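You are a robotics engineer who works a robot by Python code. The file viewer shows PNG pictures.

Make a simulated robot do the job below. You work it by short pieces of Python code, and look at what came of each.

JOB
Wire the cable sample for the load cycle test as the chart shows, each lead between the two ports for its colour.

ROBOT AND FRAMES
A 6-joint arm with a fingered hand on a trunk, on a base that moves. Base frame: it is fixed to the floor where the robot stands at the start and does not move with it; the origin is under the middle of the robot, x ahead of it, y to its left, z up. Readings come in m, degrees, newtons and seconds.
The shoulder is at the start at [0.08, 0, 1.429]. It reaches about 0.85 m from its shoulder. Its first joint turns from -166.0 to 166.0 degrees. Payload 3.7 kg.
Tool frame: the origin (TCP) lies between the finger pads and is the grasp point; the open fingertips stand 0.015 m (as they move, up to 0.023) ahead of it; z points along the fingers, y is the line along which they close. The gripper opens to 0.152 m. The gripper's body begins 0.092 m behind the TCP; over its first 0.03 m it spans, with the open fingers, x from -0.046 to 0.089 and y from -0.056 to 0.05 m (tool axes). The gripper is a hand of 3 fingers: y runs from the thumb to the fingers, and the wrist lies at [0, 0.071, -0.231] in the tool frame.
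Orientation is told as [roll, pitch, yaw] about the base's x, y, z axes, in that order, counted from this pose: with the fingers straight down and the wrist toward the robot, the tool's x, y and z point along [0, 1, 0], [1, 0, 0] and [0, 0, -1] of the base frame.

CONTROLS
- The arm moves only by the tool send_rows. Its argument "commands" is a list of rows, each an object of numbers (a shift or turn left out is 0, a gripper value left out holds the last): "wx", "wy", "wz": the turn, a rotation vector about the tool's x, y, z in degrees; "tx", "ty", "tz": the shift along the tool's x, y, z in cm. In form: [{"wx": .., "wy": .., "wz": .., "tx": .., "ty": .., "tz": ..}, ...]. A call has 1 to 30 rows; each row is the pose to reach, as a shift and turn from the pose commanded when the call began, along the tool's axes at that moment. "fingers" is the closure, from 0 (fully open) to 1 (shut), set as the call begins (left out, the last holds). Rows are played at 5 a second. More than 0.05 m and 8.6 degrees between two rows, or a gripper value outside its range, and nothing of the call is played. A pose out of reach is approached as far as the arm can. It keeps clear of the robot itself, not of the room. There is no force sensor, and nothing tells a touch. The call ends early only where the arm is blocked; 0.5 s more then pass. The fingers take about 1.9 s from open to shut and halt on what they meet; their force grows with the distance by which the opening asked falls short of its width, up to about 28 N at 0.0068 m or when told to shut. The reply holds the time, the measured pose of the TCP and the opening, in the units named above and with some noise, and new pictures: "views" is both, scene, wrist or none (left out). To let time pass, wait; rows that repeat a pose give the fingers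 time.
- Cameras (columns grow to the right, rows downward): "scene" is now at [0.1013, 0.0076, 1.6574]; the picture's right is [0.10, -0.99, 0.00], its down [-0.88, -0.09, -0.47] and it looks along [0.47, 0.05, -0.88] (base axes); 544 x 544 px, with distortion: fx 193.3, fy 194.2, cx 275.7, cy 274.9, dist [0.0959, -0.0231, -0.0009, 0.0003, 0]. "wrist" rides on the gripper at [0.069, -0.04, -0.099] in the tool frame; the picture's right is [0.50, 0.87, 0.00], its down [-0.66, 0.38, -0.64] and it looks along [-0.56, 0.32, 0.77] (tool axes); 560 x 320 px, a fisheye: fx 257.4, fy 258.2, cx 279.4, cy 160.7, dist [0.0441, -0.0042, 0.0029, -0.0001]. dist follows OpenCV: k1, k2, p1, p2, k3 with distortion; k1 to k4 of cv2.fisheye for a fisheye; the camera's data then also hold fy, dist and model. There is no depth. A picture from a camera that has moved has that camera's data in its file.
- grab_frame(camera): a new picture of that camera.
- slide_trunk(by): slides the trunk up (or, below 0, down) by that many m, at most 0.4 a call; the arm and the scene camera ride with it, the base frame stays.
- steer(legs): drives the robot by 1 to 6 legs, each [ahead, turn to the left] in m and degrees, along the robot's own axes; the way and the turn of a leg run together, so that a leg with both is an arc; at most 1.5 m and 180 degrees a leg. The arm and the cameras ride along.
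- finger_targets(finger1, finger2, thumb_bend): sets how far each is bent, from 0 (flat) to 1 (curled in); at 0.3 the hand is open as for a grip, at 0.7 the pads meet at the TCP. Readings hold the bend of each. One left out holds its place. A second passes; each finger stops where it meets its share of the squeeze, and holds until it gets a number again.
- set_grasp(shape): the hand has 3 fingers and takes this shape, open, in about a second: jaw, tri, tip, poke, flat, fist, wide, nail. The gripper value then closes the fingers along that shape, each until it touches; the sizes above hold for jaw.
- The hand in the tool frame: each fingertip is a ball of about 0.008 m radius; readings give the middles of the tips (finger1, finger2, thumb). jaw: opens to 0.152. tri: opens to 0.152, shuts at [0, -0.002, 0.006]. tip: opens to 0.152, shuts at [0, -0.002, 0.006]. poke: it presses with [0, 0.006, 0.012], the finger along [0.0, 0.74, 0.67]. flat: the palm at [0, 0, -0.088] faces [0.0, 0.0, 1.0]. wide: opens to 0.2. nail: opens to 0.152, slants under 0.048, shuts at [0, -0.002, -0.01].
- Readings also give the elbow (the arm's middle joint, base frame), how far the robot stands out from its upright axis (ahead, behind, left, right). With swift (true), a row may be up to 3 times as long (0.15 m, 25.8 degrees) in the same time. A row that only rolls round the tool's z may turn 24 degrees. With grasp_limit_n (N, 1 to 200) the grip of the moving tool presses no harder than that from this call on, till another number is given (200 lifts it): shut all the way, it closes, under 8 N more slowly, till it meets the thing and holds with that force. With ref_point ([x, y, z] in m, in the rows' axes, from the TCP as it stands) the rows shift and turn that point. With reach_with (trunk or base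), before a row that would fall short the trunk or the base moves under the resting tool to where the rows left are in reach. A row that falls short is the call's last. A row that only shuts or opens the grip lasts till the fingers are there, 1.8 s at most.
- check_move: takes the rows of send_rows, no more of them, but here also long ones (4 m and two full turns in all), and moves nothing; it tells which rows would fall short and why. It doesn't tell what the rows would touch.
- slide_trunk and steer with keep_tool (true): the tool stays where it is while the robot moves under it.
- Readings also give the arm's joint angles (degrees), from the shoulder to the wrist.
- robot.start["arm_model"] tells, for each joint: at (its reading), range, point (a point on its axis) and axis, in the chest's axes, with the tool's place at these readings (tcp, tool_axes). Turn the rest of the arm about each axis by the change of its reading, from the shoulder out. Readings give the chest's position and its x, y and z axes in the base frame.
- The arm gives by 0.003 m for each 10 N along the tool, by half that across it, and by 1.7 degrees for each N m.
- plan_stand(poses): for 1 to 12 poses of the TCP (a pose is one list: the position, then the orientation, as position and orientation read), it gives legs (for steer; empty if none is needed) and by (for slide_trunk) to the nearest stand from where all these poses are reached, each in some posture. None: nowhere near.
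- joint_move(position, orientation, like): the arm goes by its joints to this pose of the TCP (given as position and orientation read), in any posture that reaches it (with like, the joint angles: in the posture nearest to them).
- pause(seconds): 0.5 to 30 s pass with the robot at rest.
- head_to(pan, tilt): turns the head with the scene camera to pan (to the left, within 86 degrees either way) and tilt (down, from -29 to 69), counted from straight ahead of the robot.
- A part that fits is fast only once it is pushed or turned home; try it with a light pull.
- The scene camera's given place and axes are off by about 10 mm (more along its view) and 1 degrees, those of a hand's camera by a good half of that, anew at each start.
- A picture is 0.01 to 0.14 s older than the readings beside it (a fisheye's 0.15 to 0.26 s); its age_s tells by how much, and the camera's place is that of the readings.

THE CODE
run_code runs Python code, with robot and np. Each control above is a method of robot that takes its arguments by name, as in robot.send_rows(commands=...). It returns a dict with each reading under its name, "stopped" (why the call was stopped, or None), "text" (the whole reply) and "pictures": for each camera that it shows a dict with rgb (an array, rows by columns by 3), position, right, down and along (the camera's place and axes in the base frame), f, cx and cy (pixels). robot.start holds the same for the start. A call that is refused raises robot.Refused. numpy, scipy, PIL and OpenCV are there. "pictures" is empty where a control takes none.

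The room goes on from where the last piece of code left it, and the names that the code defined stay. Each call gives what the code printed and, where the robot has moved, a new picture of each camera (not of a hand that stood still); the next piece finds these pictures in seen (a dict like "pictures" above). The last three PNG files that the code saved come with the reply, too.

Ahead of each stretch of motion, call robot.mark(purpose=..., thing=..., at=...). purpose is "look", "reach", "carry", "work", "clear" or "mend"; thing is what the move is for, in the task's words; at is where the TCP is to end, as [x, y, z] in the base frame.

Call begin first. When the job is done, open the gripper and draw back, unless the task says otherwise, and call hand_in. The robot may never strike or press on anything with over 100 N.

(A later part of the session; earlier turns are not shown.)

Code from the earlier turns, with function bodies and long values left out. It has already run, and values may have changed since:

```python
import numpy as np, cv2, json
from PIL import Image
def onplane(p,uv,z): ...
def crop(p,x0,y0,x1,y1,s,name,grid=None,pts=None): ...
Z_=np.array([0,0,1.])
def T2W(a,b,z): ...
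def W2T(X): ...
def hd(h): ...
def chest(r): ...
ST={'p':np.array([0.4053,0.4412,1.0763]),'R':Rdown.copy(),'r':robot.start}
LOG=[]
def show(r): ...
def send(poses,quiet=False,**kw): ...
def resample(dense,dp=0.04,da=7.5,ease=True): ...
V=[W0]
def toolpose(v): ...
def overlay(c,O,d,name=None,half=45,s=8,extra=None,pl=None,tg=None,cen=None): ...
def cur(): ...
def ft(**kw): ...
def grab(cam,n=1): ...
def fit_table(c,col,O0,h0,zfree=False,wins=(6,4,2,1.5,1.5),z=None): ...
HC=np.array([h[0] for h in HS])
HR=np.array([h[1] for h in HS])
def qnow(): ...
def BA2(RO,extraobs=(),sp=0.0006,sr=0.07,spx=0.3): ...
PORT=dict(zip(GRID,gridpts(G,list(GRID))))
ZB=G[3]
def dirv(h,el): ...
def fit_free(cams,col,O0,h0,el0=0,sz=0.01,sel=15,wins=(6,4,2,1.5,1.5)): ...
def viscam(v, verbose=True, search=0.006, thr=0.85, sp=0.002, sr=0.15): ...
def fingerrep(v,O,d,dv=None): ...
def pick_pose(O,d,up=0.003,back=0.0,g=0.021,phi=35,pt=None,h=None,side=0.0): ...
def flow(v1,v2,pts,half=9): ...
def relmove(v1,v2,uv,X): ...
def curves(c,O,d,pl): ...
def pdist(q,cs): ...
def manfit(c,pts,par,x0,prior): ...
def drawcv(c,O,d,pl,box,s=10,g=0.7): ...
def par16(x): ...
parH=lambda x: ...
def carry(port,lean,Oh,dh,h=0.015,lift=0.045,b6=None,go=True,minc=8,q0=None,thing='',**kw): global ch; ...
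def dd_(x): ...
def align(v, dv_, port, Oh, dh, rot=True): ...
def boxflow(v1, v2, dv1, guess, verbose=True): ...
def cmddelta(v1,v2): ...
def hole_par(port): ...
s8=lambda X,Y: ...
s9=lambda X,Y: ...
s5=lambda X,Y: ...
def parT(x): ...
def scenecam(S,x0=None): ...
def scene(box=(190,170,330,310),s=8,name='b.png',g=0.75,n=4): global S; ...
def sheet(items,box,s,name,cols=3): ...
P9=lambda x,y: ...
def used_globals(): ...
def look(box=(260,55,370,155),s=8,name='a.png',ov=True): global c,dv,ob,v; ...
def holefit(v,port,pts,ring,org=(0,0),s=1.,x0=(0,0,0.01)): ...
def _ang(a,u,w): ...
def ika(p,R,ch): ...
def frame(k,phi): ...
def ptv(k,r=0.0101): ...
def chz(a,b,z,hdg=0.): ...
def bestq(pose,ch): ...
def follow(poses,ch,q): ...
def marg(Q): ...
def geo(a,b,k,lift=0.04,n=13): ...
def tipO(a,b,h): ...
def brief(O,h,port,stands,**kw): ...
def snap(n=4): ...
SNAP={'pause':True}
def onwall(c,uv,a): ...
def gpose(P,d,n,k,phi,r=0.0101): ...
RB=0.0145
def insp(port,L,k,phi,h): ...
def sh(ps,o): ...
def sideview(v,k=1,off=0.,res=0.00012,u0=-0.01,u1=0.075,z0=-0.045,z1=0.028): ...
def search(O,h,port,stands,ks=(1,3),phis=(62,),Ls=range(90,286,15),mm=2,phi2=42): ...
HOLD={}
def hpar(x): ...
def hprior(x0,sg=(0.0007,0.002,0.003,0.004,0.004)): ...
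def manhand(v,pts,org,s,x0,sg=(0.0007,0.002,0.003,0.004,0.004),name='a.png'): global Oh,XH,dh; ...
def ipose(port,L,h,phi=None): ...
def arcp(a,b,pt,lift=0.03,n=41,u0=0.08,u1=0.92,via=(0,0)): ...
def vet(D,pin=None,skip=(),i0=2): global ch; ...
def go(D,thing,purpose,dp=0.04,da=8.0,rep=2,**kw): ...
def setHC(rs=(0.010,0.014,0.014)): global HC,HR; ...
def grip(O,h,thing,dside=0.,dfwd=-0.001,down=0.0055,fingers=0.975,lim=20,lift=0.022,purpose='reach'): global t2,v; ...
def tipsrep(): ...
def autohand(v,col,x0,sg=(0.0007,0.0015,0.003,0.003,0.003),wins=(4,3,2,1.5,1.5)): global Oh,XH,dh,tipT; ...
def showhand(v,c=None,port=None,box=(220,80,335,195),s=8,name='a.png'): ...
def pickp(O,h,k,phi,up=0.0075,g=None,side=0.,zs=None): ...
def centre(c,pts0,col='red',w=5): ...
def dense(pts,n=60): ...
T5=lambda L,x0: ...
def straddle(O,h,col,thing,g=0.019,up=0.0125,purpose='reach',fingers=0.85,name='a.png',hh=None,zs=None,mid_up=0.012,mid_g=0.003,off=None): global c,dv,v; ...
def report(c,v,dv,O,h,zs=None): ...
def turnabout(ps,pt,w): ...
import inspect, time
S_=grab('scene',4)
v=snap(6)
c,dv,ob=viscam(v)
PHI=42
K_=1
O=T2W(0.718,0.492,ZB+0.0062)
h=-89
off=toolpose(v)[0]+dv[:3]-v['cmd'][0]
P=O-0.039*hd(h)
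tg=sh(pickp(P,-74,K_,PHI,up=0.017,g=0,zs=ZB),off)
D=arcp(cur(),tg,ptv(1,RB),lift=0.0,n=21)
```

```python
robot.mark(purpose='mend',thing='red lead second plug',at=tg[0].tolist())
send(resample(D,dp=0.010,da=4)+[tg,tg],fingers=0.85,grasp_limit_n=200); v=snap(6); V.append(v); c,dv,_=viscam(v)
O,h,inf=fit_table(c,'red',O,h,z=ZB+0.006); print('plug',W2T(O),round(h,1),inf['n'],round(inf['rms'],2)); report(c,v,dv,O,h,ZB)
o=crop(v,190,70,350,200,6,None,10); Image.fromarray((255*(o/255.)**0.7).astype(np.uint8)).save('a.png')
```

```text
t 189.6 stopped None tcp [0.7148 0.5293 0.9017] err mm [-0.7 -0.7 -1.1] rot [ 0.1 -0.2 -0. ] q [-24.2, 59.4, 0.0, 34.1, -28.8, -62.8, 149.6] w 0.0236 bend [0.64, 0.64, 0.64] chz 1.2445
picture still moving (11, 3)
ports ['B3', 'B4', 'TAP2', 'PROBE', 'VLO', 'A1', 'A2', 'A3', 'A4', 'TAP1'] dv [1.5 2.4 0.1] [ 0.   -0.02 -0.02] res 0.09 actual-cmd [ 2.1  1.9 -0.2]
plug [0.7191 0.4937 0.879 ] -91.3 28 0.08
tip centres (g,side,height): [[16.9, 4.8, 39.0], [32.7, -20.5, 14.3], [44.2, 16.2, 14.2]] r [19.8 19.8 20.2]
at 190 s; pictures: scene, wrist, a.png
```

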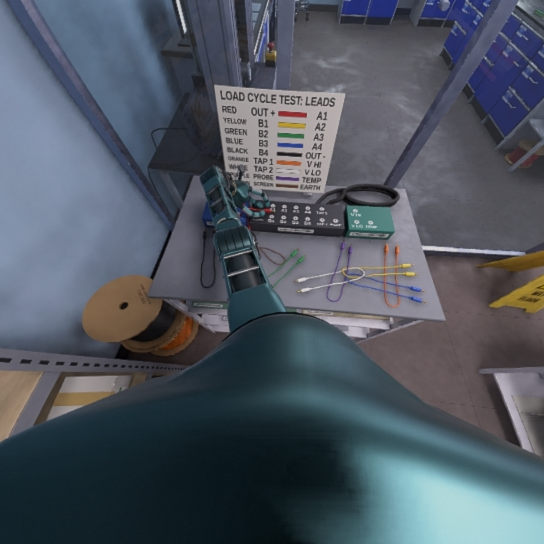

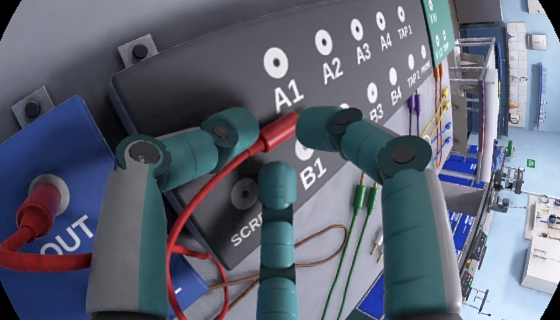

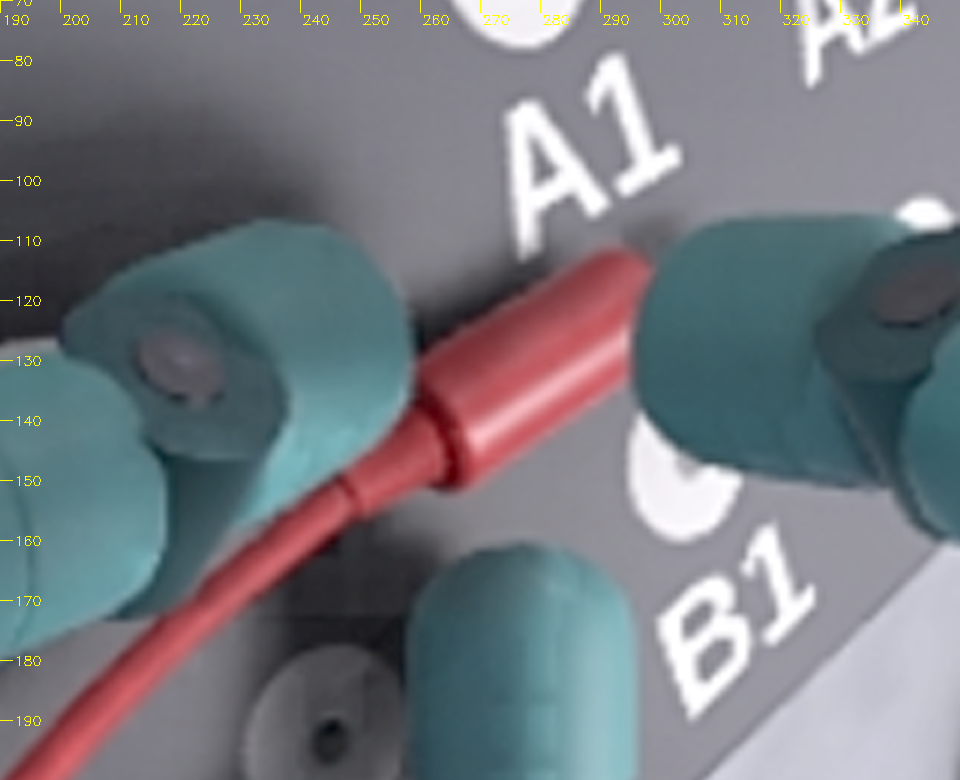

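```python
p_,R_=cur(); o=-0.0025*hd(h)+0.0012*np.cross(Z_,hd(h)); t2=(p_+o-0.0088*Z_,R_)
robot.mark(purpose='reach',thing='red lead second plug',at=t2[0].tolist())
send([(p_+o-0.005*Z_,R_),(p_+o-0.0075*Z_,R_),t2,t2],fingers=0.94,grasp_limit_n=200); tipsrep()
ft(finger2=0.705,thumb_bend=0.705); tipsrep()
v=snap(4); V.append(v); c,dv,_=viscam(v); report(c,v,dv,O,h,ZB)
o=crop(v,190,70,350,200,6,None,10); Image.fromarray((255*(o/255.)**0.7).astype(np.uint8)).save('a.png')
```

```text
t 191.5 stopped None tcp [0.7157 0.5329 0.8928] err mm [-1.   0.3 -1.2] rot [ 0.1 -0.2 -0. ] q [-24.4, 60.9, 0.0, 28.9, -29.9, -59.7, 152.0] w 0.0116 bend [0.71, 0.7, 0.67] chz 1.2445
tips [[7.5, 3.9, 3.0], [-8.0, 5.6, 4.6], [-0.2, -9.7, 4.7]] gap 17.2
t 192.7 stopped None tcp [0.7158 0.5326 0.8933] err mm [-1.   0.  -0.7] rot [ 0.1 -0.2 -0. ] q [-24.4, 60.9, 0.0, 28.9, -29.9, -59.7, 152.0] w 0.0 bend [0.71, 0.7, 0.7] chz 1.2445
tips r,z [(0.0077, 0.0038), (0.0082, 0.0057), (0.0086, 0.0056)]
tips [[6.7, 3.8, 3.8], [-7.3, 3.8, 5.7], [-0.2, -8.6, 5.6]] gap 14.3
ports ['B2', 'B3', 'B4', 'TAP2', 'PROBE', 'A1', 'A2', 'A3', 'A4', 'TAP1'] dv [1.6 3.  0.9] [-0.09 -0.01  0.07] res 0.096 actual-cmd [1.3 2.7 0.1]
tip centres (g,side,height): [[29.4, 1.9, 23.1], [35.4, -9.4, 10.2], [40.9, 8.1, 10.3]] r [7.7 8.2 8.6]
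at 193 s; pictures: scene, wrist, a.png
```

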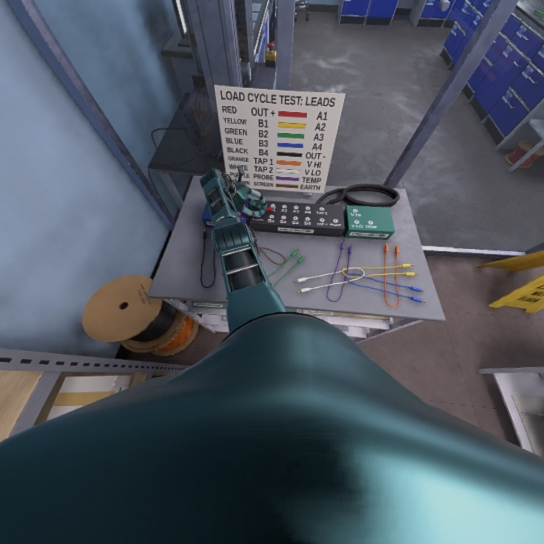

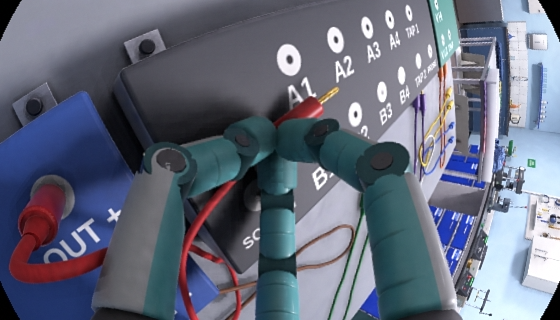

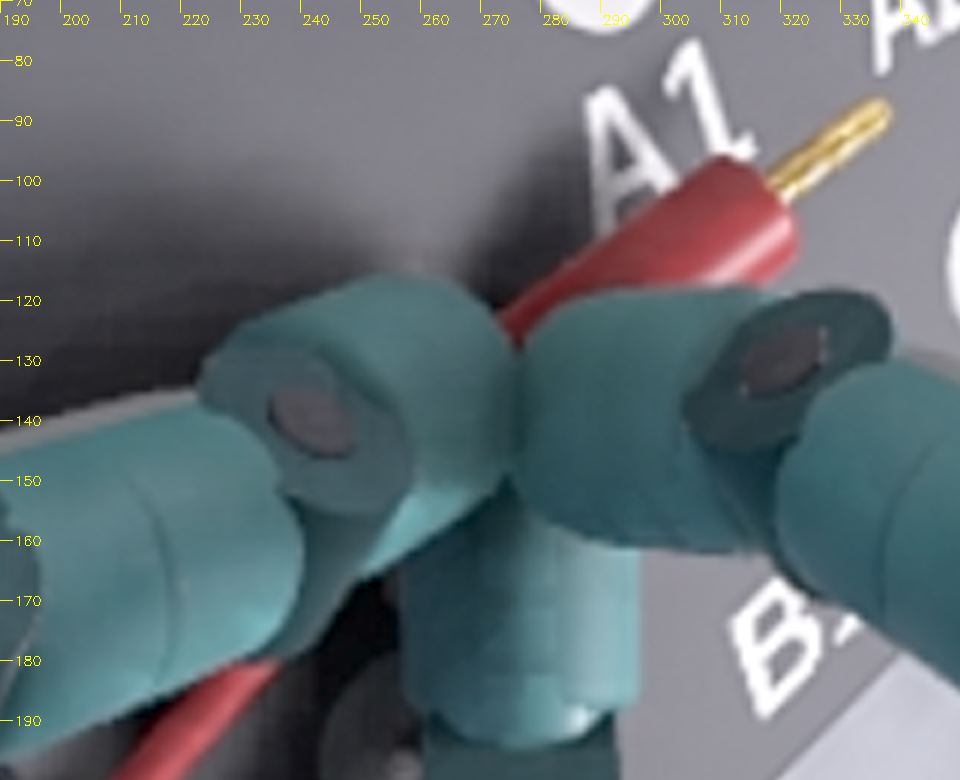

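```python
robot.mark(purpose='carry',thing='red lead second plug',at=(t2[0]+0.018*Z_).tolist())
send([(t2[0]+z*0.018*Z_,t2[1]) for z in (0.2,0.5,0.8,1,1,1)]); SNAP['pause']=False; v=snap(2); V.append(v); SNAP['pause']=True; tipsrep()
o=crop(v,190,70,350,200,6,None,10); Image.fromarray((255*(o/255.)**0.7).astype(np.uint8)).save('a.png')
```

```text
t 194.0 stopped None tcp [0.7156 0.5318 0.9109] err mm [-1.2 -0.7 -1.1] rot [ 0.1 -0.1 -0. ] q [-24.4, 59.9, 0.0, 35.0, -28.6, -64.2, 149.0] w 0.0 bend [0.71, 0.69, 0.7] chz 1.2445
tips [[6.7, 3.8, 3.8], [-7.4, 5.0, 5.7], [-0.2, -8.6, 5.6]] gap 15.4
at 194 s; pictures: scene, wrist, a.png
```

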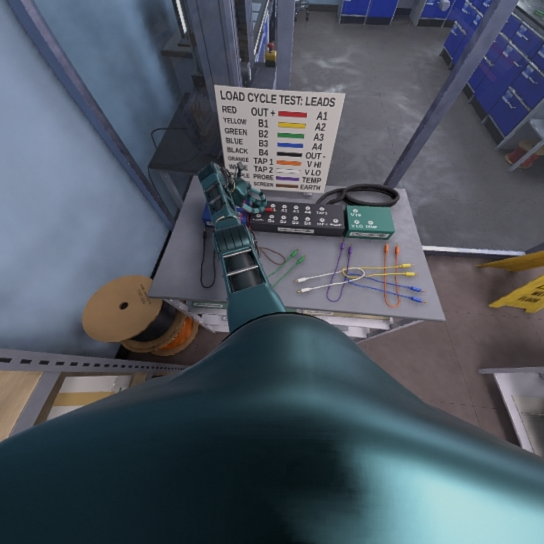

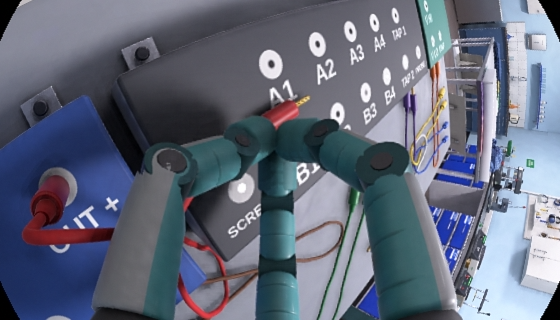

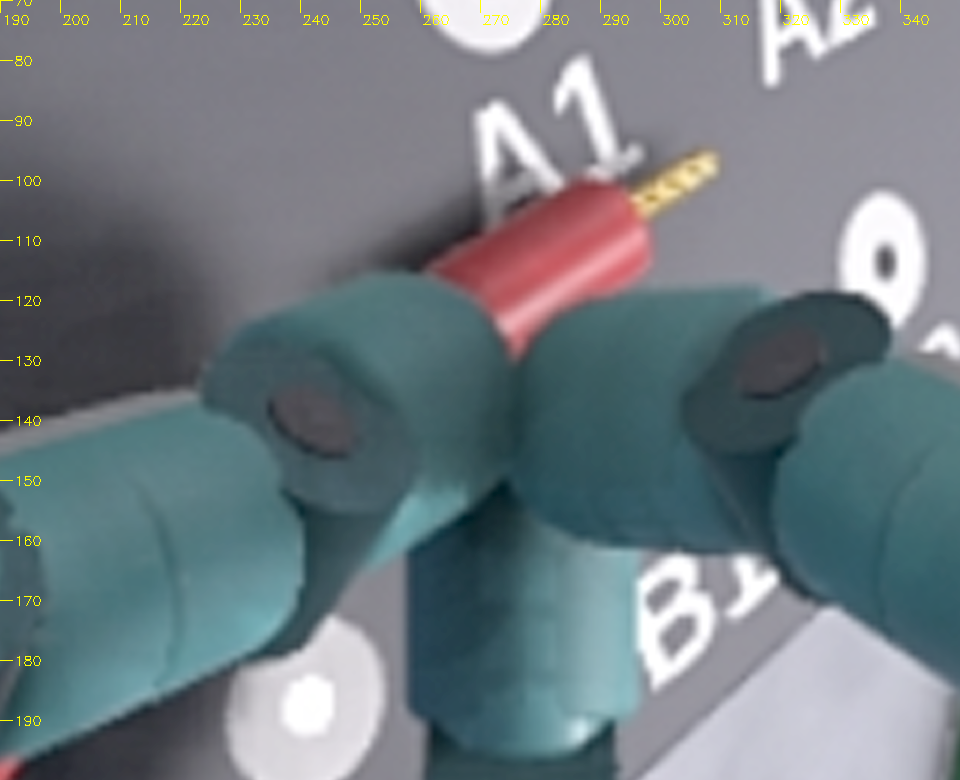

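```python
print(LOG[-1].keys())
for i,r in enumerate(LOG):
    if 'fingertips' not in r: continue
    t_=np.array(r['fingertips'])*1000; p=np.array(r['position'])
    print(i,round(r['time'],1) if 'time' in r else '', (W2T(p)*1000).round().astype(int).tolist(),'g23',round(np.linalg.norm(t_[1]-t_[2]),1),'g12',round(np.linalg.norm(t_[1]-t_[0]),1),t_.round(1).tolist())
```

```text
d', 'fingertips', 'joint angles', 'elbow', "joints allow a turn about the tool's z of", 'trunk travel left (down, up)', 'robot x, y, heading', 'stands out', 'chest position', 'chest axes', 'head pan, tilt'])
0 2.5 [373, 558, 1047] g23 146.6 g12 145.6 [[72.3, 41.5, 6.4], [-73.3, 41.8, 5.8], [0.3, -85.0, 6.0]]
1 4.7 [532, 501, 1080] g23 146.6 g12 145.6 [[72.3, 41.5, 6.4], [-73.3, 41.8, 5.8], [0.3, -85.0, 6.0]]
2 40.4 [557, 480, 867] g23 40.5 g12 37.4 [[18.7, 11.3, 6.4], [-18.7, 10.5, 6.0], [0.5, -25.2, 6.3]]
3 41.5 [557, 480, 868] g23 37.6 g12 29.8 [[11.3, 5.6, 5.9], [-18.0, 11.2, 6.2], [-0.1, -21.9, 5.9]]
4 43.2 [562, 478, 847] g23 36.8 g12 29.8 [[11.3, 5.6, 5.9], [-18.0, 11.2, 6.2], [0.5, -20.6, 6.5]]
5 44.7 [560, 478, 844] g23 41.0 g12 29.1 [[11.3, 5.6, 5.9], [-17.4, 10.2, 6.1], [-0.1, -27.0, 6.6]]
6 47.3 [563, 513, 845] g23 34.5 g12 29.1 [[11.3, 5.6, 5.9], [-17.4, 10.2, 6.1], [0.5, -19.3, 5.6]]
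7 48.5 [562, 512, 843] g23 34.1 g12 28.2 [[11.3, 5.6, 5.9], [-16.7, 8.9, 6.4], [0.5, -20.5, 5.7]]
8 49.9 [563, 512, 841] g23 20.5 g12 22.5 [[11.3, 5.6, 5.9], [-11.2, 5.5, 7.2], [0.0, -11.6, 5.5]]
9 51.3 [562, 513, 870] g23 20.5 g12 22.5 [[11.3, 5.6, 5.9], [-11.2, 5.5, 7.2], [0.0, -11.6, 5.5]]
10 57.6 [740, 625, 934] g23 21.3 g12 22.6 [[11.3, 5.6, 5.9], [-11.3, 6.5, 6.0], [0.0, -11.6, 5.5]]
11 62.5 [723, 536, 931] g23 34.2 g12 33.8 [[17.6, 9.8, 6.3], [-16.2, 10.0, 6.1], [-0.2, -20.2, 6.4]]
12 64.1 [747, 546, 895] g23 34.2 g12 33.8 [[17.6, 9.8, 6.3], [-16.2, 10.0, 6.1], [-0.2, -20.2, 6.4]]
13 65.1 [749, 544, 895] g23 33.3 g12 33.8 [[17.6, 9.8, 6.3], [-16.2, 10.0, 6.1], [-0.1, -19.1, 4.8]]
14 66.3 [748, 546, 895] g23 23.4 g12 33.2 [[17.6, 9.8, 6.3], [-15.5, 7.2, 5.7], [-0.5, -10.7, 7.7]]
15 67.8 [748, 546, 912] g23 24.2 g12 31.3 [[17.6, 9.8, 6.3], [-13.7, 8.5, 7.2], [-0.1, -11.5, 8.9]]
16 73.6 [739, 625, 925] g23 19.8 g12 27.3 [[17.6, 9.8, 6.3], [-9.1, 4.5, 4.9], [-0.5, -12.9, 9.0]]
17 84.1 [737, 628, 911] g23 21.1 g12 27.3 [[17.6, 9.8, 6.3], [-9.1, 4.5, 4.9], [-0.3, -14.2, 9.0]]
18 84.8 [737, 628, 909] g23 21.1 g12 27.3 [[17.6, 9.8, 6.3], [-9.1, 4.5, 4.9], [-0.3, -14.2, 9.0]]
19 85.7 [736, 629, 905] g23 21.6 g12 27.5 [[17.6, 9.8, 6.3], [-9.4, 4.9, 4.4], [-0.3, -14.0, 9.7]]
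20 86.4 [736, 628, 900] g23 21.7 g12 27.2 [[17.6, 9.8, 6.3], [-9.0, 4.6, 4.6], [-0.3, -14.8, 9.0]]
21 87.2 [737, 628, 903] g23 20.2 g12 27.2 [[17.6, 9.8, 6.3], [-9.0, 4.6, 4.6], [0.1, -12.9, 9.1]]
22 88.4 [736, 626, 903] g23 41.9 g12 37.4 [[17.6, 9.8, 6.3], [-19.7, 11.8, 5.7], [-0.7, -25.5, 7.0]]
23 90.5 [745, 628, 908] g23 41.5 g12 38.6 [[17.6, 9.8, 6.3], [-20.9, 12.0, 6.0], [0.4, -23.6, 6.3]]
24 91.3 [747, 629, 910] g23 41.5 g12 38.6 [[17.6, 9.8, 6.3], [-20.9, 12.0, 6.0], [0.4, -23.6, 6.3]]
25 92.7 [747, 629, 910] g23 18.1 g12 27.9 [[17.6, 9.8, 6.3], [-10.0, 5.9, 5.9], [-0.2, -9.3, 5.0]]
26 96.2 [558, 629, 920] g23 20.6 g12 29.2 [[17.6, 9.8, 6.3], [-11.3, 5.9, 6.1], [-0.2, -11.4, 6.1]]
27 97.1 [558, 629, 920] g23 17.5 g12 27.3 [[17.6, 9.8, 6.3], [-9.2, 4.8, 6.8], [-0.1, -10.1, 7.4]]
28 99.3 [743, 629, 952] g23 17.5 g12 27.3 [[17.6, 9.8, 6.3], [-9.2, 4.8, 6.8], [-0.1, -10.1, 7.4]]
29 100.5 [744, 628, 942] g23 17.5 g12 27.3 [[17.6, 9.8, 6.3], [-9.2, 4.8, 6.8], [-0.1, -10.1, 7.4]]
30 101.4 [744, 628, 935] g23 17.5 g12 27.3 [[17.6, 9.8, 6.3], [-9.2, 4.8, 6.8], [-0.1, -10.1, 7.4]]
31 102.4 [745, 628, 927] g23 17.5 g12 27.3 [[17.6, 9.8, 6.3], [-9.2, 4.8, 6.8], [-0.1, -10.1, 7.4]]
32 103.6 [744, 628, 923] g23 17.1 g12 26.0 [[17.6, 9.8, 6.3], [-8.0, 5.0, 6.6], [-0.1, -10.1, 7.4]]
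33 104.4 [745, 629, 920] g23 16.6 g12 26.0 [[17.6, 9.8, 6.3], [-8.0, 5.0, 6.6], [-0.1, -9.6, 6.8]]
34 105.8 [744, 629, 911] g23 18.3 g12 26.4 [[17.6, 9.8, 6.3], [-8.4, 5.3, 6.8], [-0.1, -11.0, 5.6]]
35 107.1 [745, 628, 915] g23 16.5 g12 26.8 [[17.6, 9.8, 6.3], [-8.7, 4.9, 5.2], [0.8, -8.6, 6.1]]
36 109.0 [662, 629, 998] g23 38.1 g12 38.0 [[19.1, 10.9, 6.1], [-18.9, 11.1, 6.1], [0.2, -21.9, 6.1]]
37 114.6 [566, 459, 890] g23 29.7 g12 28.8 [[14.7, 7.9, 6.6], [-14.1, 8.7, 6.4], [0.3, -17.3, 6.1]]
38 115.8 [590, 425, 860] g23 29.7 g12 28.8 [[14.7, 7.9, 6.6], [-14.1, 8.7, 6.4], [0.3, -17.3, 6.1]]
39 116.7 [594, 418, 841] g23 29.0 g12 28.6 [[14.7, 7.9, 6.6], [-13.9, 8.0, 6.9], [0.3, -17.3, 6.1]]
40 117.6 [595, 419, 840] g23 16.0 g12 23.1 [[14.7, 7.9, 6.6], [-8.2, 4.9, 6.9], [0.0, -8.8, 6.2]]
41 119.3 [595, 418, 839] g23 26.6 g12 27.4 [[14.1, 8.2, 5.3], [-13.3, 8.0, 6.3], [0.0, -15.0, 5.7]]
42 120.6 [596, 417, 837] g23 11.7 g12 21.8 [[14.1, 8.2, 5.3], [-7.3, 5.0, 8.3], [-0.3, -4.3, 9.5]]
43 122.7 [503, 471, 840] g23 11.5 g12 23.0 [[14.1, 8.2, 5.3], [-8.0, 5.5, 11.2], [0.1, -2.3, 8.8]]
44 126.0 [551, 473, 868] g23 36.2 g12 34.7 [[16.5, 9.5, 5.9], [-18.2, 10.0, 5.8], [0.0, -21.3, 6.4]]
45 127.7 [573, 461, 843] g23 34.0 g12 33.7 [[16.9, 10.5, 6.3], [-16.8, 9.6, 5.7], [-0.1, -20.0, 5.5]]
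46 129.0 [571, 459, 838] g23 22.4 g12 17.0 [[4.6, 3.1, 1.9], [-11.6, 7.0, 5.1], [0.8, -11.7, 4.5]]
47 130.9 [573, 460, 838] g23 27.1 g12 22.8 [[8.1, 5.4, 1.8], [-14.1, 8.4, 5.9], [0.1, -14.7, 5.1]]
48 132.1 [572, 460, 839] g23 22.8 g12 21.3 [[8.1, 5.4, 1.8], [-12.4, 7.8, 7.0], [-0.3, -11.5, 6.3]]
49 133.2 [576, 460, 864] g23 19.5 g12 19.3 [[8.1, 5.4, 1.8], [-10.5, 6.3, 6.9], [0.2, -10.0, 5.5]]
50 134.3 [570, 461, 876] g23 20.3 g12 19.3 [[8.1, 5.4, 1.8], [-10.5, 6.3, 6.9], [-0.4, -11.3, 6.3]]
51 138.2 [570, 462, 876] g23 43.9 g12 43.1 [[21.1, 11.8, -9.6], [-22.0, 12.6, -10.0], [0.9, -24.8, -9.8]]
52 142.0 [579, 456, 843] g23 32.7 g12 33.2 [[17.1, 9.9, 6.9], [-16.1, 8.6, 5.9], [-0.7, -20.3, 6.3]]
53 143.3 [581, 456, 841] g23 30.8 g12 33.2 [[17.1, 9.9, 6.9], [-16.1, 8.6, 5.9], [0.0, -17.7, 6.3]]
54 145.1 [580, 456, 840] g23 26.8 g12 31.1 [[17.1, 9.9, 6.9], [-13.9, 8.1, 8.1], [0.2, -14.7, 7.8]]
55 147.0 [581, 457, 858] g23 31.8 g12 36.5 [[17.1, 9.9, 6.9], [-19.3, 11.1, 9.1], [0.4, -13.9, 10.0]]
56 148.9 [579, 459, 843] g23 33.5 g12 33.4 [[17.1, 9.9, 6.9], [-16.3, 9.8, 5.7], [0.2, -19.3, 6.6]]
57 150.7 [578, 458, 838] g23 22.4 g12 16.9 [[4.2, 1.8, 1.7], [-11.8, 6.0, 5.2], [0.0, -13.0, 4.8]]
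58 152.9 [579, 456, 860] g23 23.3 g12 20.5 [[8.0, 4.6, 4.6], [-12.4, 6.8, 5.5], [-0.2, -13.0, 5.9]]
59 157.1 [749, 473, 918] g23 24.3 g12 23.5 [[11.1, 7.3, 5.8], [-12.4, 6.8, 5.5], [0.3, -13.9, 6.2]]
60 161.4 [599, 479, 870] g23 34.9 g12 33.9 [[17.0, 9.6, 5.7], [-16.9, 10.4, 6.4], [0.7, -19.7, 6.3]]
61 163.2 [612, 480, 842] g23 34.0 g12 33.9 [[17.0, 9.6, 5.7], [-16.9, 10.4, 6.4], [0.5, -18.8, 5.9]]
62 165.0 [611, 479, 840] g23 21.2 g12 13.7 [[2.6, 1.1, 0.4], [-9.9, 5.5, 3.7], [-0.1, -13.3, 3.9]]
63 166.7 [609, 480, 859] g23 20.5 g12 13.4 [[1.9, 1.1, 1.2], [-10.2, 5.7, 4.8], [0.2, -12.0, 4.9]]
64 171.2 [751, 473, 923] g23 16.9 g12 16.2 [[8.4, 4.9, 6.1], [-7.8, 5.1, 6.1], [0.1, -9.8, 5.9]]
65 174.1 [718, 531, 920] g23 35.0 g12 34.1 [[17.0, 10.4, 5.9], [-17.1, 10.4, 6.7], [-0.3, -20.3, 6.3]]
66 175.2 [710, 538, 903] g23 35.0 g12 34.1 [[17.0, 10.4, 5.9], [-17.1, 10.4, 6.7], [-0.3, -20.3, 6.3]]
67 176.9 [710, 517, 897] g23 33.6 g12 34.1 [[17.0, 10.4, 5.9], [-17.1, 10.4, 6.7], [0.0, -18.5, 5.7]]
68 179.1 [712, 514, 898] g23 24.4 g12 16.5 [[3.6, 1.5, 2.1], [-11.6, 6.9, 5.5], [-0.1, -14.6, 6.2]]
69 180.4 [711, 515, 899] g23 18.2 g12 21.4 [[11.8, 7.0, 5.9], [-9.5, 5.3, 6.3], [0.6, -9.8, 5.7]]
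70 181.8 [712, 516, 897] g23 36.8 g12 33.3 [[16.5, 9.3, 6.0], [-16.8, 9.2, 5.5], [0.1, -23.5, 5.5]]
71 183.2 [713, 511, 896] g23 32.5 g12 32.0 [[16.5, 9.3, 6.0], [-15.5, 10.4, 6.0], [-0.5, -18.4, 5.1]]
72 184.5 [713, 513, 894] g23 22.9 g12 16.5 [[2.4, 1.2, 1.2], [-12.1, 7.3, 6.2], [-0.6, -12.5, 6.6]]
73 185.8 [711, 512, 910] g23 20.3 g12 20.3 [[11.2, 5.9, 5.8], [-9.1, 5.9, 6.3], [-0.6, -12.5, 6.6]]
74 189.6 [715, 529, 902] g23 34.4 g12 34.7 [[17.4, 9.5, 6.2], [-17.3, 9.7, 5.9], [-0.3, -20.2, 6.0]]
75 191.5 [716, 533, 893] g23 17.2 g12 15.7 [[7.5, 3.9, 3.0], [-8.0, 5.6, 4.6], [-0.2, -9.7, 4.7]]
76 192.7 [716, 533, 893] g23 14.3 g12 14.1 [[6.7, 3.8, 3.8], [-7.3, 3.8, 5.7], [-0.2, -8.6, 5.6]]
77 194.0 [716, 532, 911] g23 15.4 g12 14.3 [[6.7, 3.8, 3.8], [-7.4, 5.0, 5.7], [-0.2, -8.6, 5.6]]
at 194 s; pictures: none, as the robot has not moved
```

```python
v=snap(6); c,dv,_=viscam(v)
O,h,inf=fit_table(c,'red',O,-85,z=ZB+0.006); print('plug',W2T(O),round(h,1),inf['n'],round(inf['rms'],2)); overlay(c,O,hd(h),'a.png',half=60,s=7,tg=inf['tg'][0])
ch=chest(ST['r'])
for hh in (-90,-85,-80,-76):
    print(hh,[(phi,round(bestq(pickp(O,hh,1,phi,up=0.009,g=0.021,zs=ZB),ch)[1])) for phi in (35,40,45,50,55,62)])
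for L in (235,245,250,255,260,270):
    print(L,[(phi,round(bestq(insp('A1',L,1,phi,0.012),ch)[1]),round(bestq(insp('A1',L,1,phi,-0.013),ch)[1])) for phi in (35,42,50,55,62)])
```

```text
ports ['B3', 'B4', 'TAP2', 'PROBE', 'VLO', 'A1', 'A2', 'A3', 'A4', 'TAP1'] dv [2.4 2.  0.8] [-0.06  0.02  0.09] res 0.099 actual-cmd [ 1.6  1.8 -0.2]
plug [0.7207 0.4935 0.879 ] -68.7 21 0.68
-90 [(35, -99), (40, -99), (45, -99), (50, -99), (55, -99), (62, -99)]
-85 [(35, -99), (40, -99), (45, -99), (50, -99), (55, 12), (62, 17)]
-80 [(35, -99), (40, -99), (45, 12), (50, 19), (55, 21), (62, 24)]
-76 [(35, -99), (40, 19), (45, 23), (50, 25), (55, 27), (62, 29)]
235 [(35, 2, 5), (42, 6, 10), (50, 12, 16), (55, 16, 19), (62, 21, 22)]
245 [(35, 0, 3), (42, 3, 7), (50, 8, 14), (55, 14, 21), (62, 24, 33)]
250 [(35, 6, 10), (42, 10, 15), (50, 17, 24), (55, 23, 32), (62, 34, 15)]
255 [(35, 14, 19), (42, 20, 26), (50, 28, 16), (55, 23, -99), (62, -99, -99)]
260 [(35, 25, 15), (42, 18, -99), (50, -99, -99), (55, -99, -99), (62, -99, -99)]
270 [(35, -99, -99), (42, -99, -99), (50, -99, -99), (55, -99, -99), (62, -99, -99)]
at 195 s; pictures: scene, wrist, a.png
```

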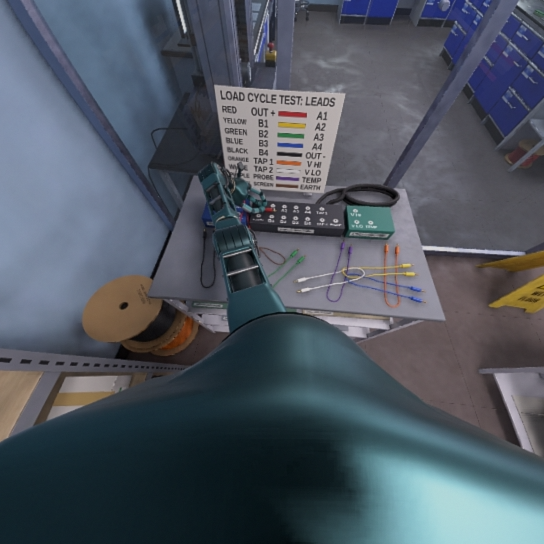

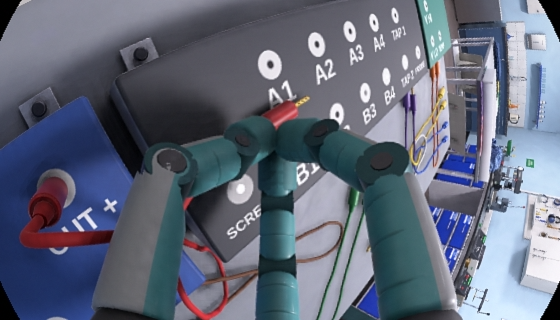

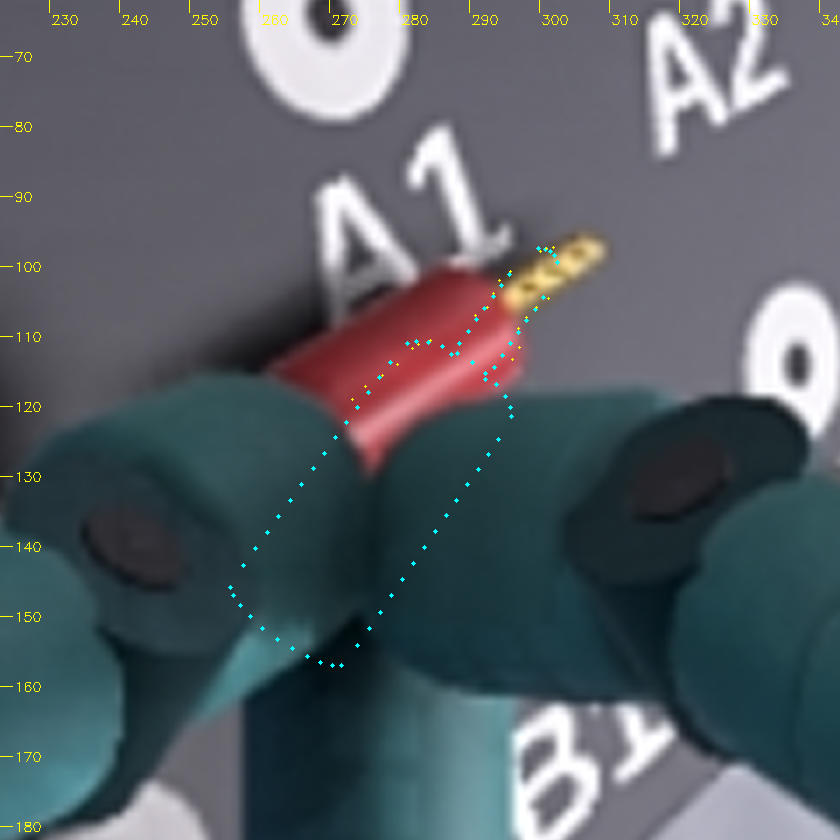

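```python
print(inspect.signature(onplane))
X1=onplane(c,np.array([[309,96.7]]),ZB+0.006)[0] if True else None
X2=onplane(c,np.array([[291,106.5]]),ZB+0.006)[0]
print(W2T(X1),W2T(X2)); d_=W2T(X1)-W2T(X2); h=np.degrees(np.arctan2(d_[1],d_[0])); print(h)
O,h,inf=fit_table(c,'red',X1-0.018*hd(h),h,z=ZB+0.006,wins=(3,2,1.5,1.5)); print('plug',W2T(O),round(h,1),inf['n'],round(inf['rms'],2)); overlay(c,O,hd(h),'a.png',half=60,s=7,tg=inf['tg'][0])
```

```text
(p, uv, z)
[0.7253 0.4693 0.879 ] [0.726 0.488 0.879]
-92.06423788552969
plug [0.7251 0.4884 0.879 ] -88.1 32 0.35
at 195 s; pictures: a.png
```

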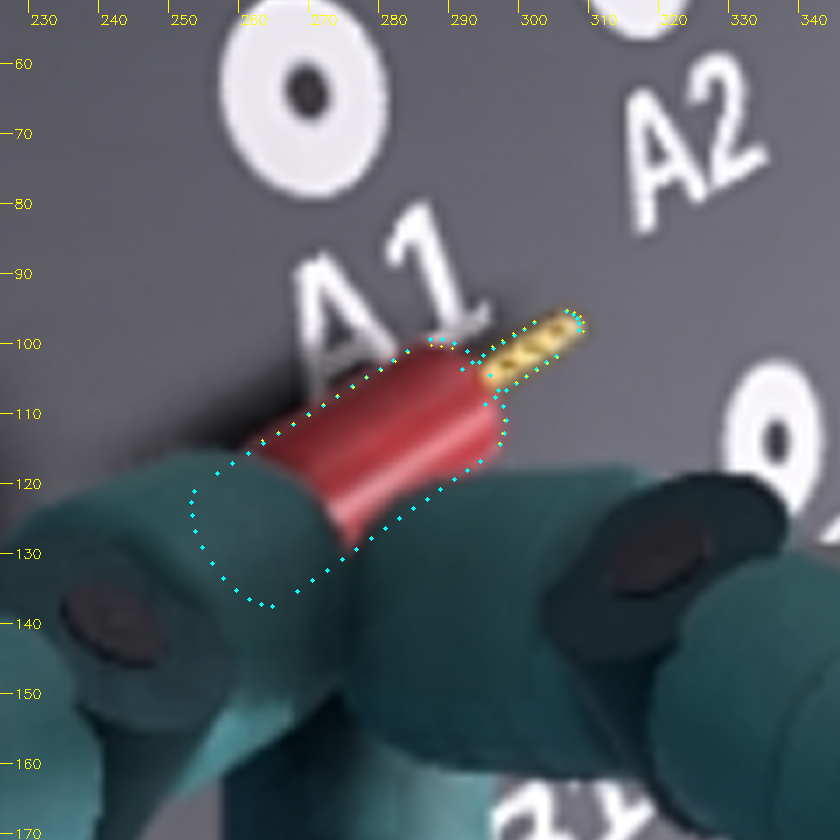

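```python
h=-89.5
print(ST['r']['robot x, y, heading'],ST['r']['stands out'],ST['r']['trunk travel left (down, up)'], W2T(np.array(ST['r']['chest position'])))
print(robot.start['arm_model'])
for st in [(0.011,0.419,z) for z in (1.245,1.21,1.18,1.15)]+[(0.035,0.419,z) for z in (1.245,1.21,1.18)]:
    c_=chz(*st)
    print(st,[(phi,round(bestq(pickp(O,-89,1,phi,up=0.009,g=0.021,zs=ZB),c_)[1])) for phi in (35,40,45,50)], [(L,[round(min(bestq(insp('A1',L,1,phi,0.012),c_)[1],bestq(insp('A1',L,1,phi,-0.013),c_)[1])) for phi in (35,45,55)]) for L in (240,250,260,270)])
```

```text
[0.2058, 0.3614, -28.1] [0.783, 0.268, 0.304, 0.304] [-0.605, 0.235] [0.0111 0.419  1.2445]
{'at': [-48.12, 69.46, 0.0, 20.25, 31.92, -115.17, 55.34], 'range': [[-164.0, 164.0], [-66.0, 124.0], [0.0, 0.0], [2.0, 147.0], [-164.0, 164.0], [-115.0, 55.0], [-172.0, 172.0]], 'point': [[0.08, -0.0002, 0.0983], [0.08, -0.0002, 0.0001], [0.144, 0.0712, -0.0358], [0.3015, 0.2469, -0.0868], [0.3573, 0.3091, -0.1223], [0.4761, 0.4416, -0.1231], [0.4311, 0.4416, -0.1768]], 'axis': [[0.0, 0.0002, -1.0], [0.7445, -0.6676, -0.0001], [0.0, 0.0, 0.0], [0.7445, -0.6676, -0.0001], [0.6676, 0.7445, -0.0049], [0.6302, -0.5685, -0.5289], [-0.6428, 0.0002, -0.7661]], 'slides': [False, False, False, False, False, False, False], 'tcp': [0.4054, 0.4417, -0.3537], 'tool_axes': [[0.0, 1.0, 0.0002], [1.0, 0.0, 0.0], [0.0, 0.0002, -1.0]]}
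(0.011, 0.419, 1.245) [(35, -99), (40, -99), (45, -99), (50, -99)] [(240, [1, 7, 13]), (250, [6, 12, 23]), (260, [-99, -99, -99]), (270, [-99, -99, -99])]
(0.011, 0.419, 1.21) [(35, -99), (40, -99), (45, -99), (50, -99)] [(240, [-3, 2, 9]), (250, [1, 6, 14]), (260, [18, 16, -99]), (270, [-99, -99, -99])]
(0.011, 0.419, 1.18) [(35, -99), (40, -99), (45, -99), (50, -99)] [(240, [-2, -1, 6]), (250, [-2, 1, 7]), (260, [13, 19, -99]), (270, [-99, -99, -99])]
(0.011, 0.419, 1.15) [(35, -99), (40, -99), (45, -99), (50, -99)] [(240, [0, -2, 3]), (250, [-5, -3, 2]), (260, [10, 14, 21]), (270, [-99, -99, -99])]
(0.035, 0.419, 1.245) [(35, -99), (40, -99), (45, -99), (50, 7)] [(240, [-3, 3, 10]), (250, [1, 7, 15]), (260, [16, 23, -99]), (270, [-99, -99, -99])]
(0.035, 0.419, 1.21) [(35, -99), (40, -99), (45, 7), (50, 12)] [(240, [-2, -1, 6]), (250, [-3, 1, 7]), (260, [11, 16, 24]), (270, [20, -99, -99])]
(0.035, 0.419, 1.18) [(35, -99), (40, -99), (45, 12), (50, 14)] [(240, [0, -2, 3]), (250, [-6, -3, 2]), (260, [7, 11, 17]), (270, [23, -99, -99])]
at 195 s; pictures: none, as the robot has not moved
```

```python
for st in [(0.011,0.419,z) for z in (1.245,1.21,1.18,1.15,1.12)]+[(0.04,0.419,z) for z in (1.245,1.21,1.18,1.15)]:
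    c_=chz(*st)
    print(st,[(hh,round(bestq(pickp(O-0.021*hd(h),hh,1,38,up=0.009,g=0.0,zs=ZB),c_)[1])) for hh in (-89,-85,-81,-77,-73,-69)], [(L,[round(min(bestq(insp('A1',L,1,phi,0.012),c_)[1],bestq(insp('A1',L,1,phi,-0.013),c_)[1])) for phi in (35,45)]) for L in (255,260,265)])
```

```text
(0.011, 0.419, 1.245) [(-89, -99), (-85, -99), (-81, -99), (-77, -99), (-73, 21), (-69, 30)] [(255, [14, 23]), (260, [-99, -99]), (265, [-99, -99])]
(0.011, 0.419, 1.21) [(-89, -99), (-85, -99), (-81, -99), (-77, 18), (-73, 27), (-69, 33)] [(255, [9, 15]), (260, [18, 16]), (265, [-99, -99])]
(0.011, 0.419, 1.18) [(-89, -99), (-85, -99), (-81, -99), (-77, 23), (-73, 30), (-69, 36)] [(255, [5, 9]), (260, [13, 19]), (265, [13, -99])]
(0.011, 0.419, 1.15) [(-89, -99), (-85, -99), (-81, 18), (-77, 26), (-73, 33), (-69, 38)] [(255, [2, 5]), (260, [10, 14]), (265, [20, -99])]
(0.011, 0.419, 1.12) [(-89, -99), (-85, -99), (-81, 22), (-77, 29), (-73, 35), (-69, 34)] [(255, [-1, 1]), (260, [7, 10]), (265, [16, 20])]
(0.04, 0.419, 1.245) [(-89, -99), (-85, -99), (-81, 14), (-77, 21), (-73, 27), (-69, 33)] [(255, [8, 13]), (260, [15, 21]), (265, [23, -99])]
(0.04, 0.419, 1.21) [(-89, -99), (-85, 11), (-81, 19), (-77, 25), (-73, 31), (-69, 36)] [(255, [3, 7]), (260, [10, 15]), (265, [17, 23])]
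(0.04, 0.419, 1.18) [(-89, -99), (-85, 16), (-81, 22), (-77, 28), (-73, 33), (-69, 36)] [(255, [0, 3]), (260, [6, 10]), (265, [13, 18])]
(0.04, 0.419, 1.15) [(-89, 12), (-85, 19), (-81, 25), (-77, 31), (-73, 32), (-69, 32)] [(255, [-3, -1]), (260, [3, 6]), (265, [10, 13])]
at 195 s; pictures: none, as the robot has not moved
```

```python
PHI=38; K_=1
off=toolpose(v)[0]+dv[:3]-v['cmd'][0]; off[2]=0.0003
robot.mark(purpose='reach',thing='red lead second plug',at=cur()[0].tolist())
r=robot.slide_trunk(by=-0.095,keep_tool=True); ST['r']=r; show(r); print(r['text'][:300])
P=O-0.021*hd(h); tg=sh(pickp(P,-81.5,K_,PHI,up=0.0125,g=0,zs=ZB),off)
D=arcp(cur(),tg,ptv(1,RB),lift=0.0,n=21,u0=0,u1=0.7); m_,c_=vet(D)
print(np.array(r['position'])-ST['p'])
```

```text
t 196.3 stopped None tcp [0.7177 0.532  0.9111] err mm [ 1.  -0.5 -0.9] rot [ 0.1 -0.2 -0. ] q [-24.4, 63.3, 0.0, 48.1, -26.0, -78.9, 141.1] w 0.0 bend [0.71, 0.69, 0.7] chz 1.1505
time: 196.3
position: [0.8835, 0.1328, 0.9111]
orientation: [43.9, -21.6, -170.9]
grip_width: 0.0
shape: fingers
bend: [0.71, 0.69, 0.7]
fingertips: [[0.0067, 0.0038, 0.0038], [-0.0074, 0.005, 0.0057], [-0.0002, -0.0086, 0.0056]]
joint angles: [-24.4, 63.3, 0.0, 48.1, -26.0, -78.9, 141.1]
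elbow: [0.
q end [-24.  70.   0.  28. -35. -71. 153.] margin 19.3 min|q6| 71.0 {'table': (56, 6, 20), 'box': (3, 6, 20), 'chart': (17, 19, 20), 'plugs': (22, 18, 20)}
[ 0.0006 -0.0009 -0.0009]
at 196 s; pictures: scene, wrist
```

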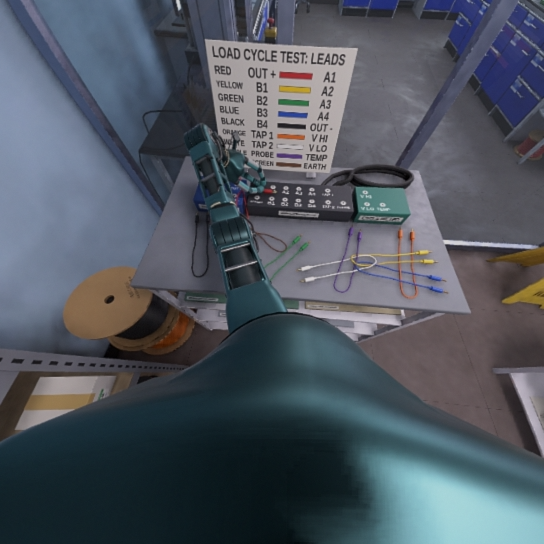

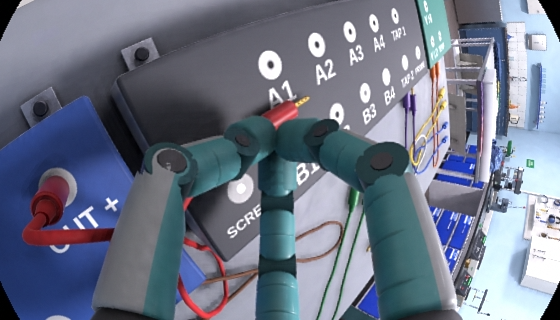

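```python
v=snap(4); c,dv,_=viscam(v)
O,h=straddle(O,h,'red','red lead second plug',g=0.021,up=0.0125,purpose='reach',fingers=0.865,hh=-81.5,zs=ZB,mid_up=0.011,mid_g=0.003)
tipsrep()
```

```text
ports ['B3', 'B4', 'TAP2', 'PROBE', 'VLO', 'A1', 'A2', 'A3', 'A4', 'TAP1'] dv [2.4 1.8 1.1] [-0.06  0.01  0.11] res 0.075 actual-cmd [1.9 2.4 0.4]
q end [-24.  70.   0.  29. -35. -71. 152.] margin 19.5 min|q6| 71.0 {'table': (56, 6, 79), 'box': (3, 6, 79), 'chart': (18, 19, 60), 'plugs': (23, 18, 77)}
t 197.6 stopped None tcp [0.7224 0.5101 0.8964] err mm [-0.3  0.4 -1.7] rot [0.2 0.1 0. ] q [-23.6, 70.3, 0.0, 26.9, -34.5, -70.2, 153.0] w 0.02 bend [0.65, 0.64, 0.65] chz 1.1511
ports ['B3', 'B4', 'TAP2', 'PROBE', 'A1', 'A2', 'A3'] dv [1.8 3.5 0.7] [-0.01 -0.    0.05] res 0.147 actual-cmd [ 2.   2.8 -1. ]
plug [0.7249 0.4892 0.879 ] -87.7 33 0.32
tip centres (g,side,height): [[2.7, 3.1, 33.8], [19.1, -16.9, 9.8], [23.4, 18.5, 8.8]] r [18.3 18.2 18.4]
tips [[15.9, 9.0, 6.2], [-15.5, 9.5, 6.5], [-0.5, -18.4, 6.8]] gap 31.7
at 198 s; pictures: scene, wrist, a.png
```

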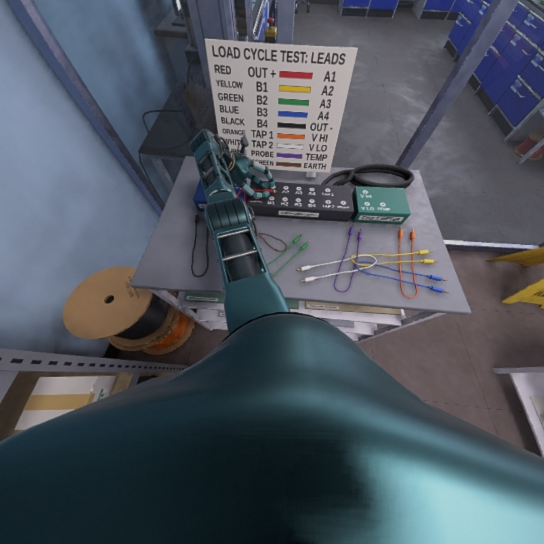

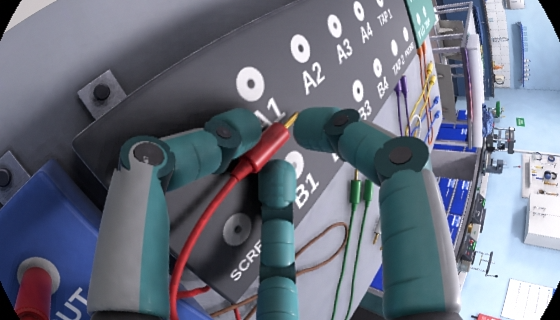

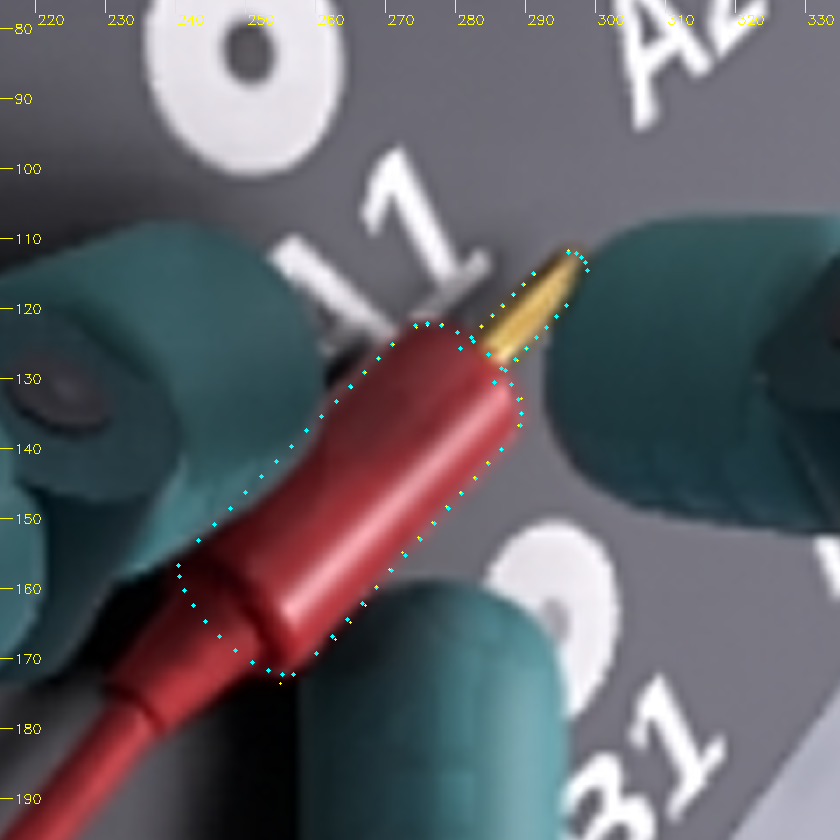

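```python
print(np.c_[np.arange(len(HC)),(HC*1000).round(),HR*1000])
```

```text
[[   0.    17.    10.    10.     9. ]
 [   1.    23.    14.     1.    10. ]
 [   2.    31.    18.    -6.    10.5]
 [   3.    37.    22.   -22.    10.5]
 [   4.    43.    25.   -37.    12. ]
 [   5.    39.    23.   -68.    12. ]
 [   6.   -17.    10.    10.     9. ]
 [   7.   -23.    14.     1.    10. ]
 [   8.   -31.    18.    -6.    10.5]
 [   9.   -37.    22.   -22.    10.5]
 [  10.   -43.    25.   -37.    12. ]
 [  11.   -39.    23.   -68.    12. ]
 [  12.     0.   -19.    10.     9. ]
 [  13.     0.   -27.     1.    10. ]
 [  14.     0.   -36.    -6.    10.5]
 [  15.     0.   -43.   -22.    10.5]
 [  16.     0.   -50.   -37.    12. ]
 [  17.     0.   -45.   -68.    12. ]
 [  18.     0.     0.  -115.    52. ]
 [  19.    74.   -40.  -104.    22. ]
 [  20.     0.    20.  -170.    48. ]
 [  21.     0.    71.  -231.    60. ]]
at 198 s; pictures: none, as the robot has not moved
```

```python
p_,R_=cur(); o=-0.0035*hd(h)-0.0007*np.cross(Z_,hd(h)); t2=(p_+o-0.0016*Z_,R_)
robot.mark(purpose='reach',thing='red lead second plug',at=t2[0].tolist())
ft(finger1=0.70,finger2=0.658,thumb_bend=0.658)
send([t2,t2]); tipsrep()
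ft(finger2=0.72,thumb_bend=0.72); tipsrep()
robot.mark(purpose='carry',thing='red lead second plug',at=(t2[0]+0.02*Z_).tolist())
send([(t2[0]+z*0.02*Z_,t2[1]) for z in (0.2,0.5,0.8,1,1,1)]); SNAP['pause']=False; v=snap(2); V.append(v); SNAP['pause']=True; tipsrep(); HOLD.update(k=K_,phi=PHI)
o=crop(v,210,80,340,200,7,None,10); Image.fromarray((255*(o/255.)**0.7).astype(np.uint8)).save('a.png')
```

```text
t 199.0 stopped None tcp [0.7224 0.5104 0.896 ] err mm [-0.3  0.6 -2.1] rot [0.3 0.1 0.1] q [-23.6, 70.2, 0.0, 27.0, -34.4, -70.2, 153.0] w 0.0078 bend [0.7, 0.65, 0.65] chz 1.1511
tips r,z [(0.0085, 0.0059), (0.0176, 0.0059), (0.0171, 0.0066)]
t 200.1 stopped None tcp [0.7219 0.5124 0.8942] err mm [ 0.1 -0.9 -2.3] rot [-0.2  0.  -0. ] q [-24.0, 71.0, 0.0, 24.6, -35.3, -69.1, 154.2] w 0.0085 bend [0.7, 0.65, 0.64] chz 1.1507
tips [[7.6, 3.8, 5.9], [-15.1, 9.1, 5.9], [-0.5, -18.4, 6.0]] gap 31.1
t 201.2 stopped None tcp [0.7224 0.5139 0.8958] err mm [ 0.6  0.7 -0.7] rot [-0.3 -0.2  0.3] q [-24.1, 71.0, 0.0, 24.9, -35.3, -69.2, 154.1] w 0.0049 bend [0.7, 0.68, 0.7] chz 1.1507
tips r,z [(0.0085, 0.0059), (0.0106, 0.0074), (0.014, 0.0098)]
tips [[7.6, 3.8, 5.9], [-9.6, 4.6, 7.4], [-0.5, -14.0, 9.8]] gap 20.8
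t 202.5 stopped None tcp [0.7221 0.5124 0.9151] err mm [ 0.3 -0.9 -1.4] rot [-0.1  0.1 -0. ] q [-24.0, 70.8, 0.0, 29.6, -34.4, -73.1, 151.3] w 0.0056 bend [0.7, 0.69, 0.7] chz 1.1508
tips [[7.6, 3.8, 5.9], [-9.6, 4.6, 7.4], [-0.5, -14.0, 9.8]] gap 20.8
at 203 s; pictures: scene, wrist, a.png
```

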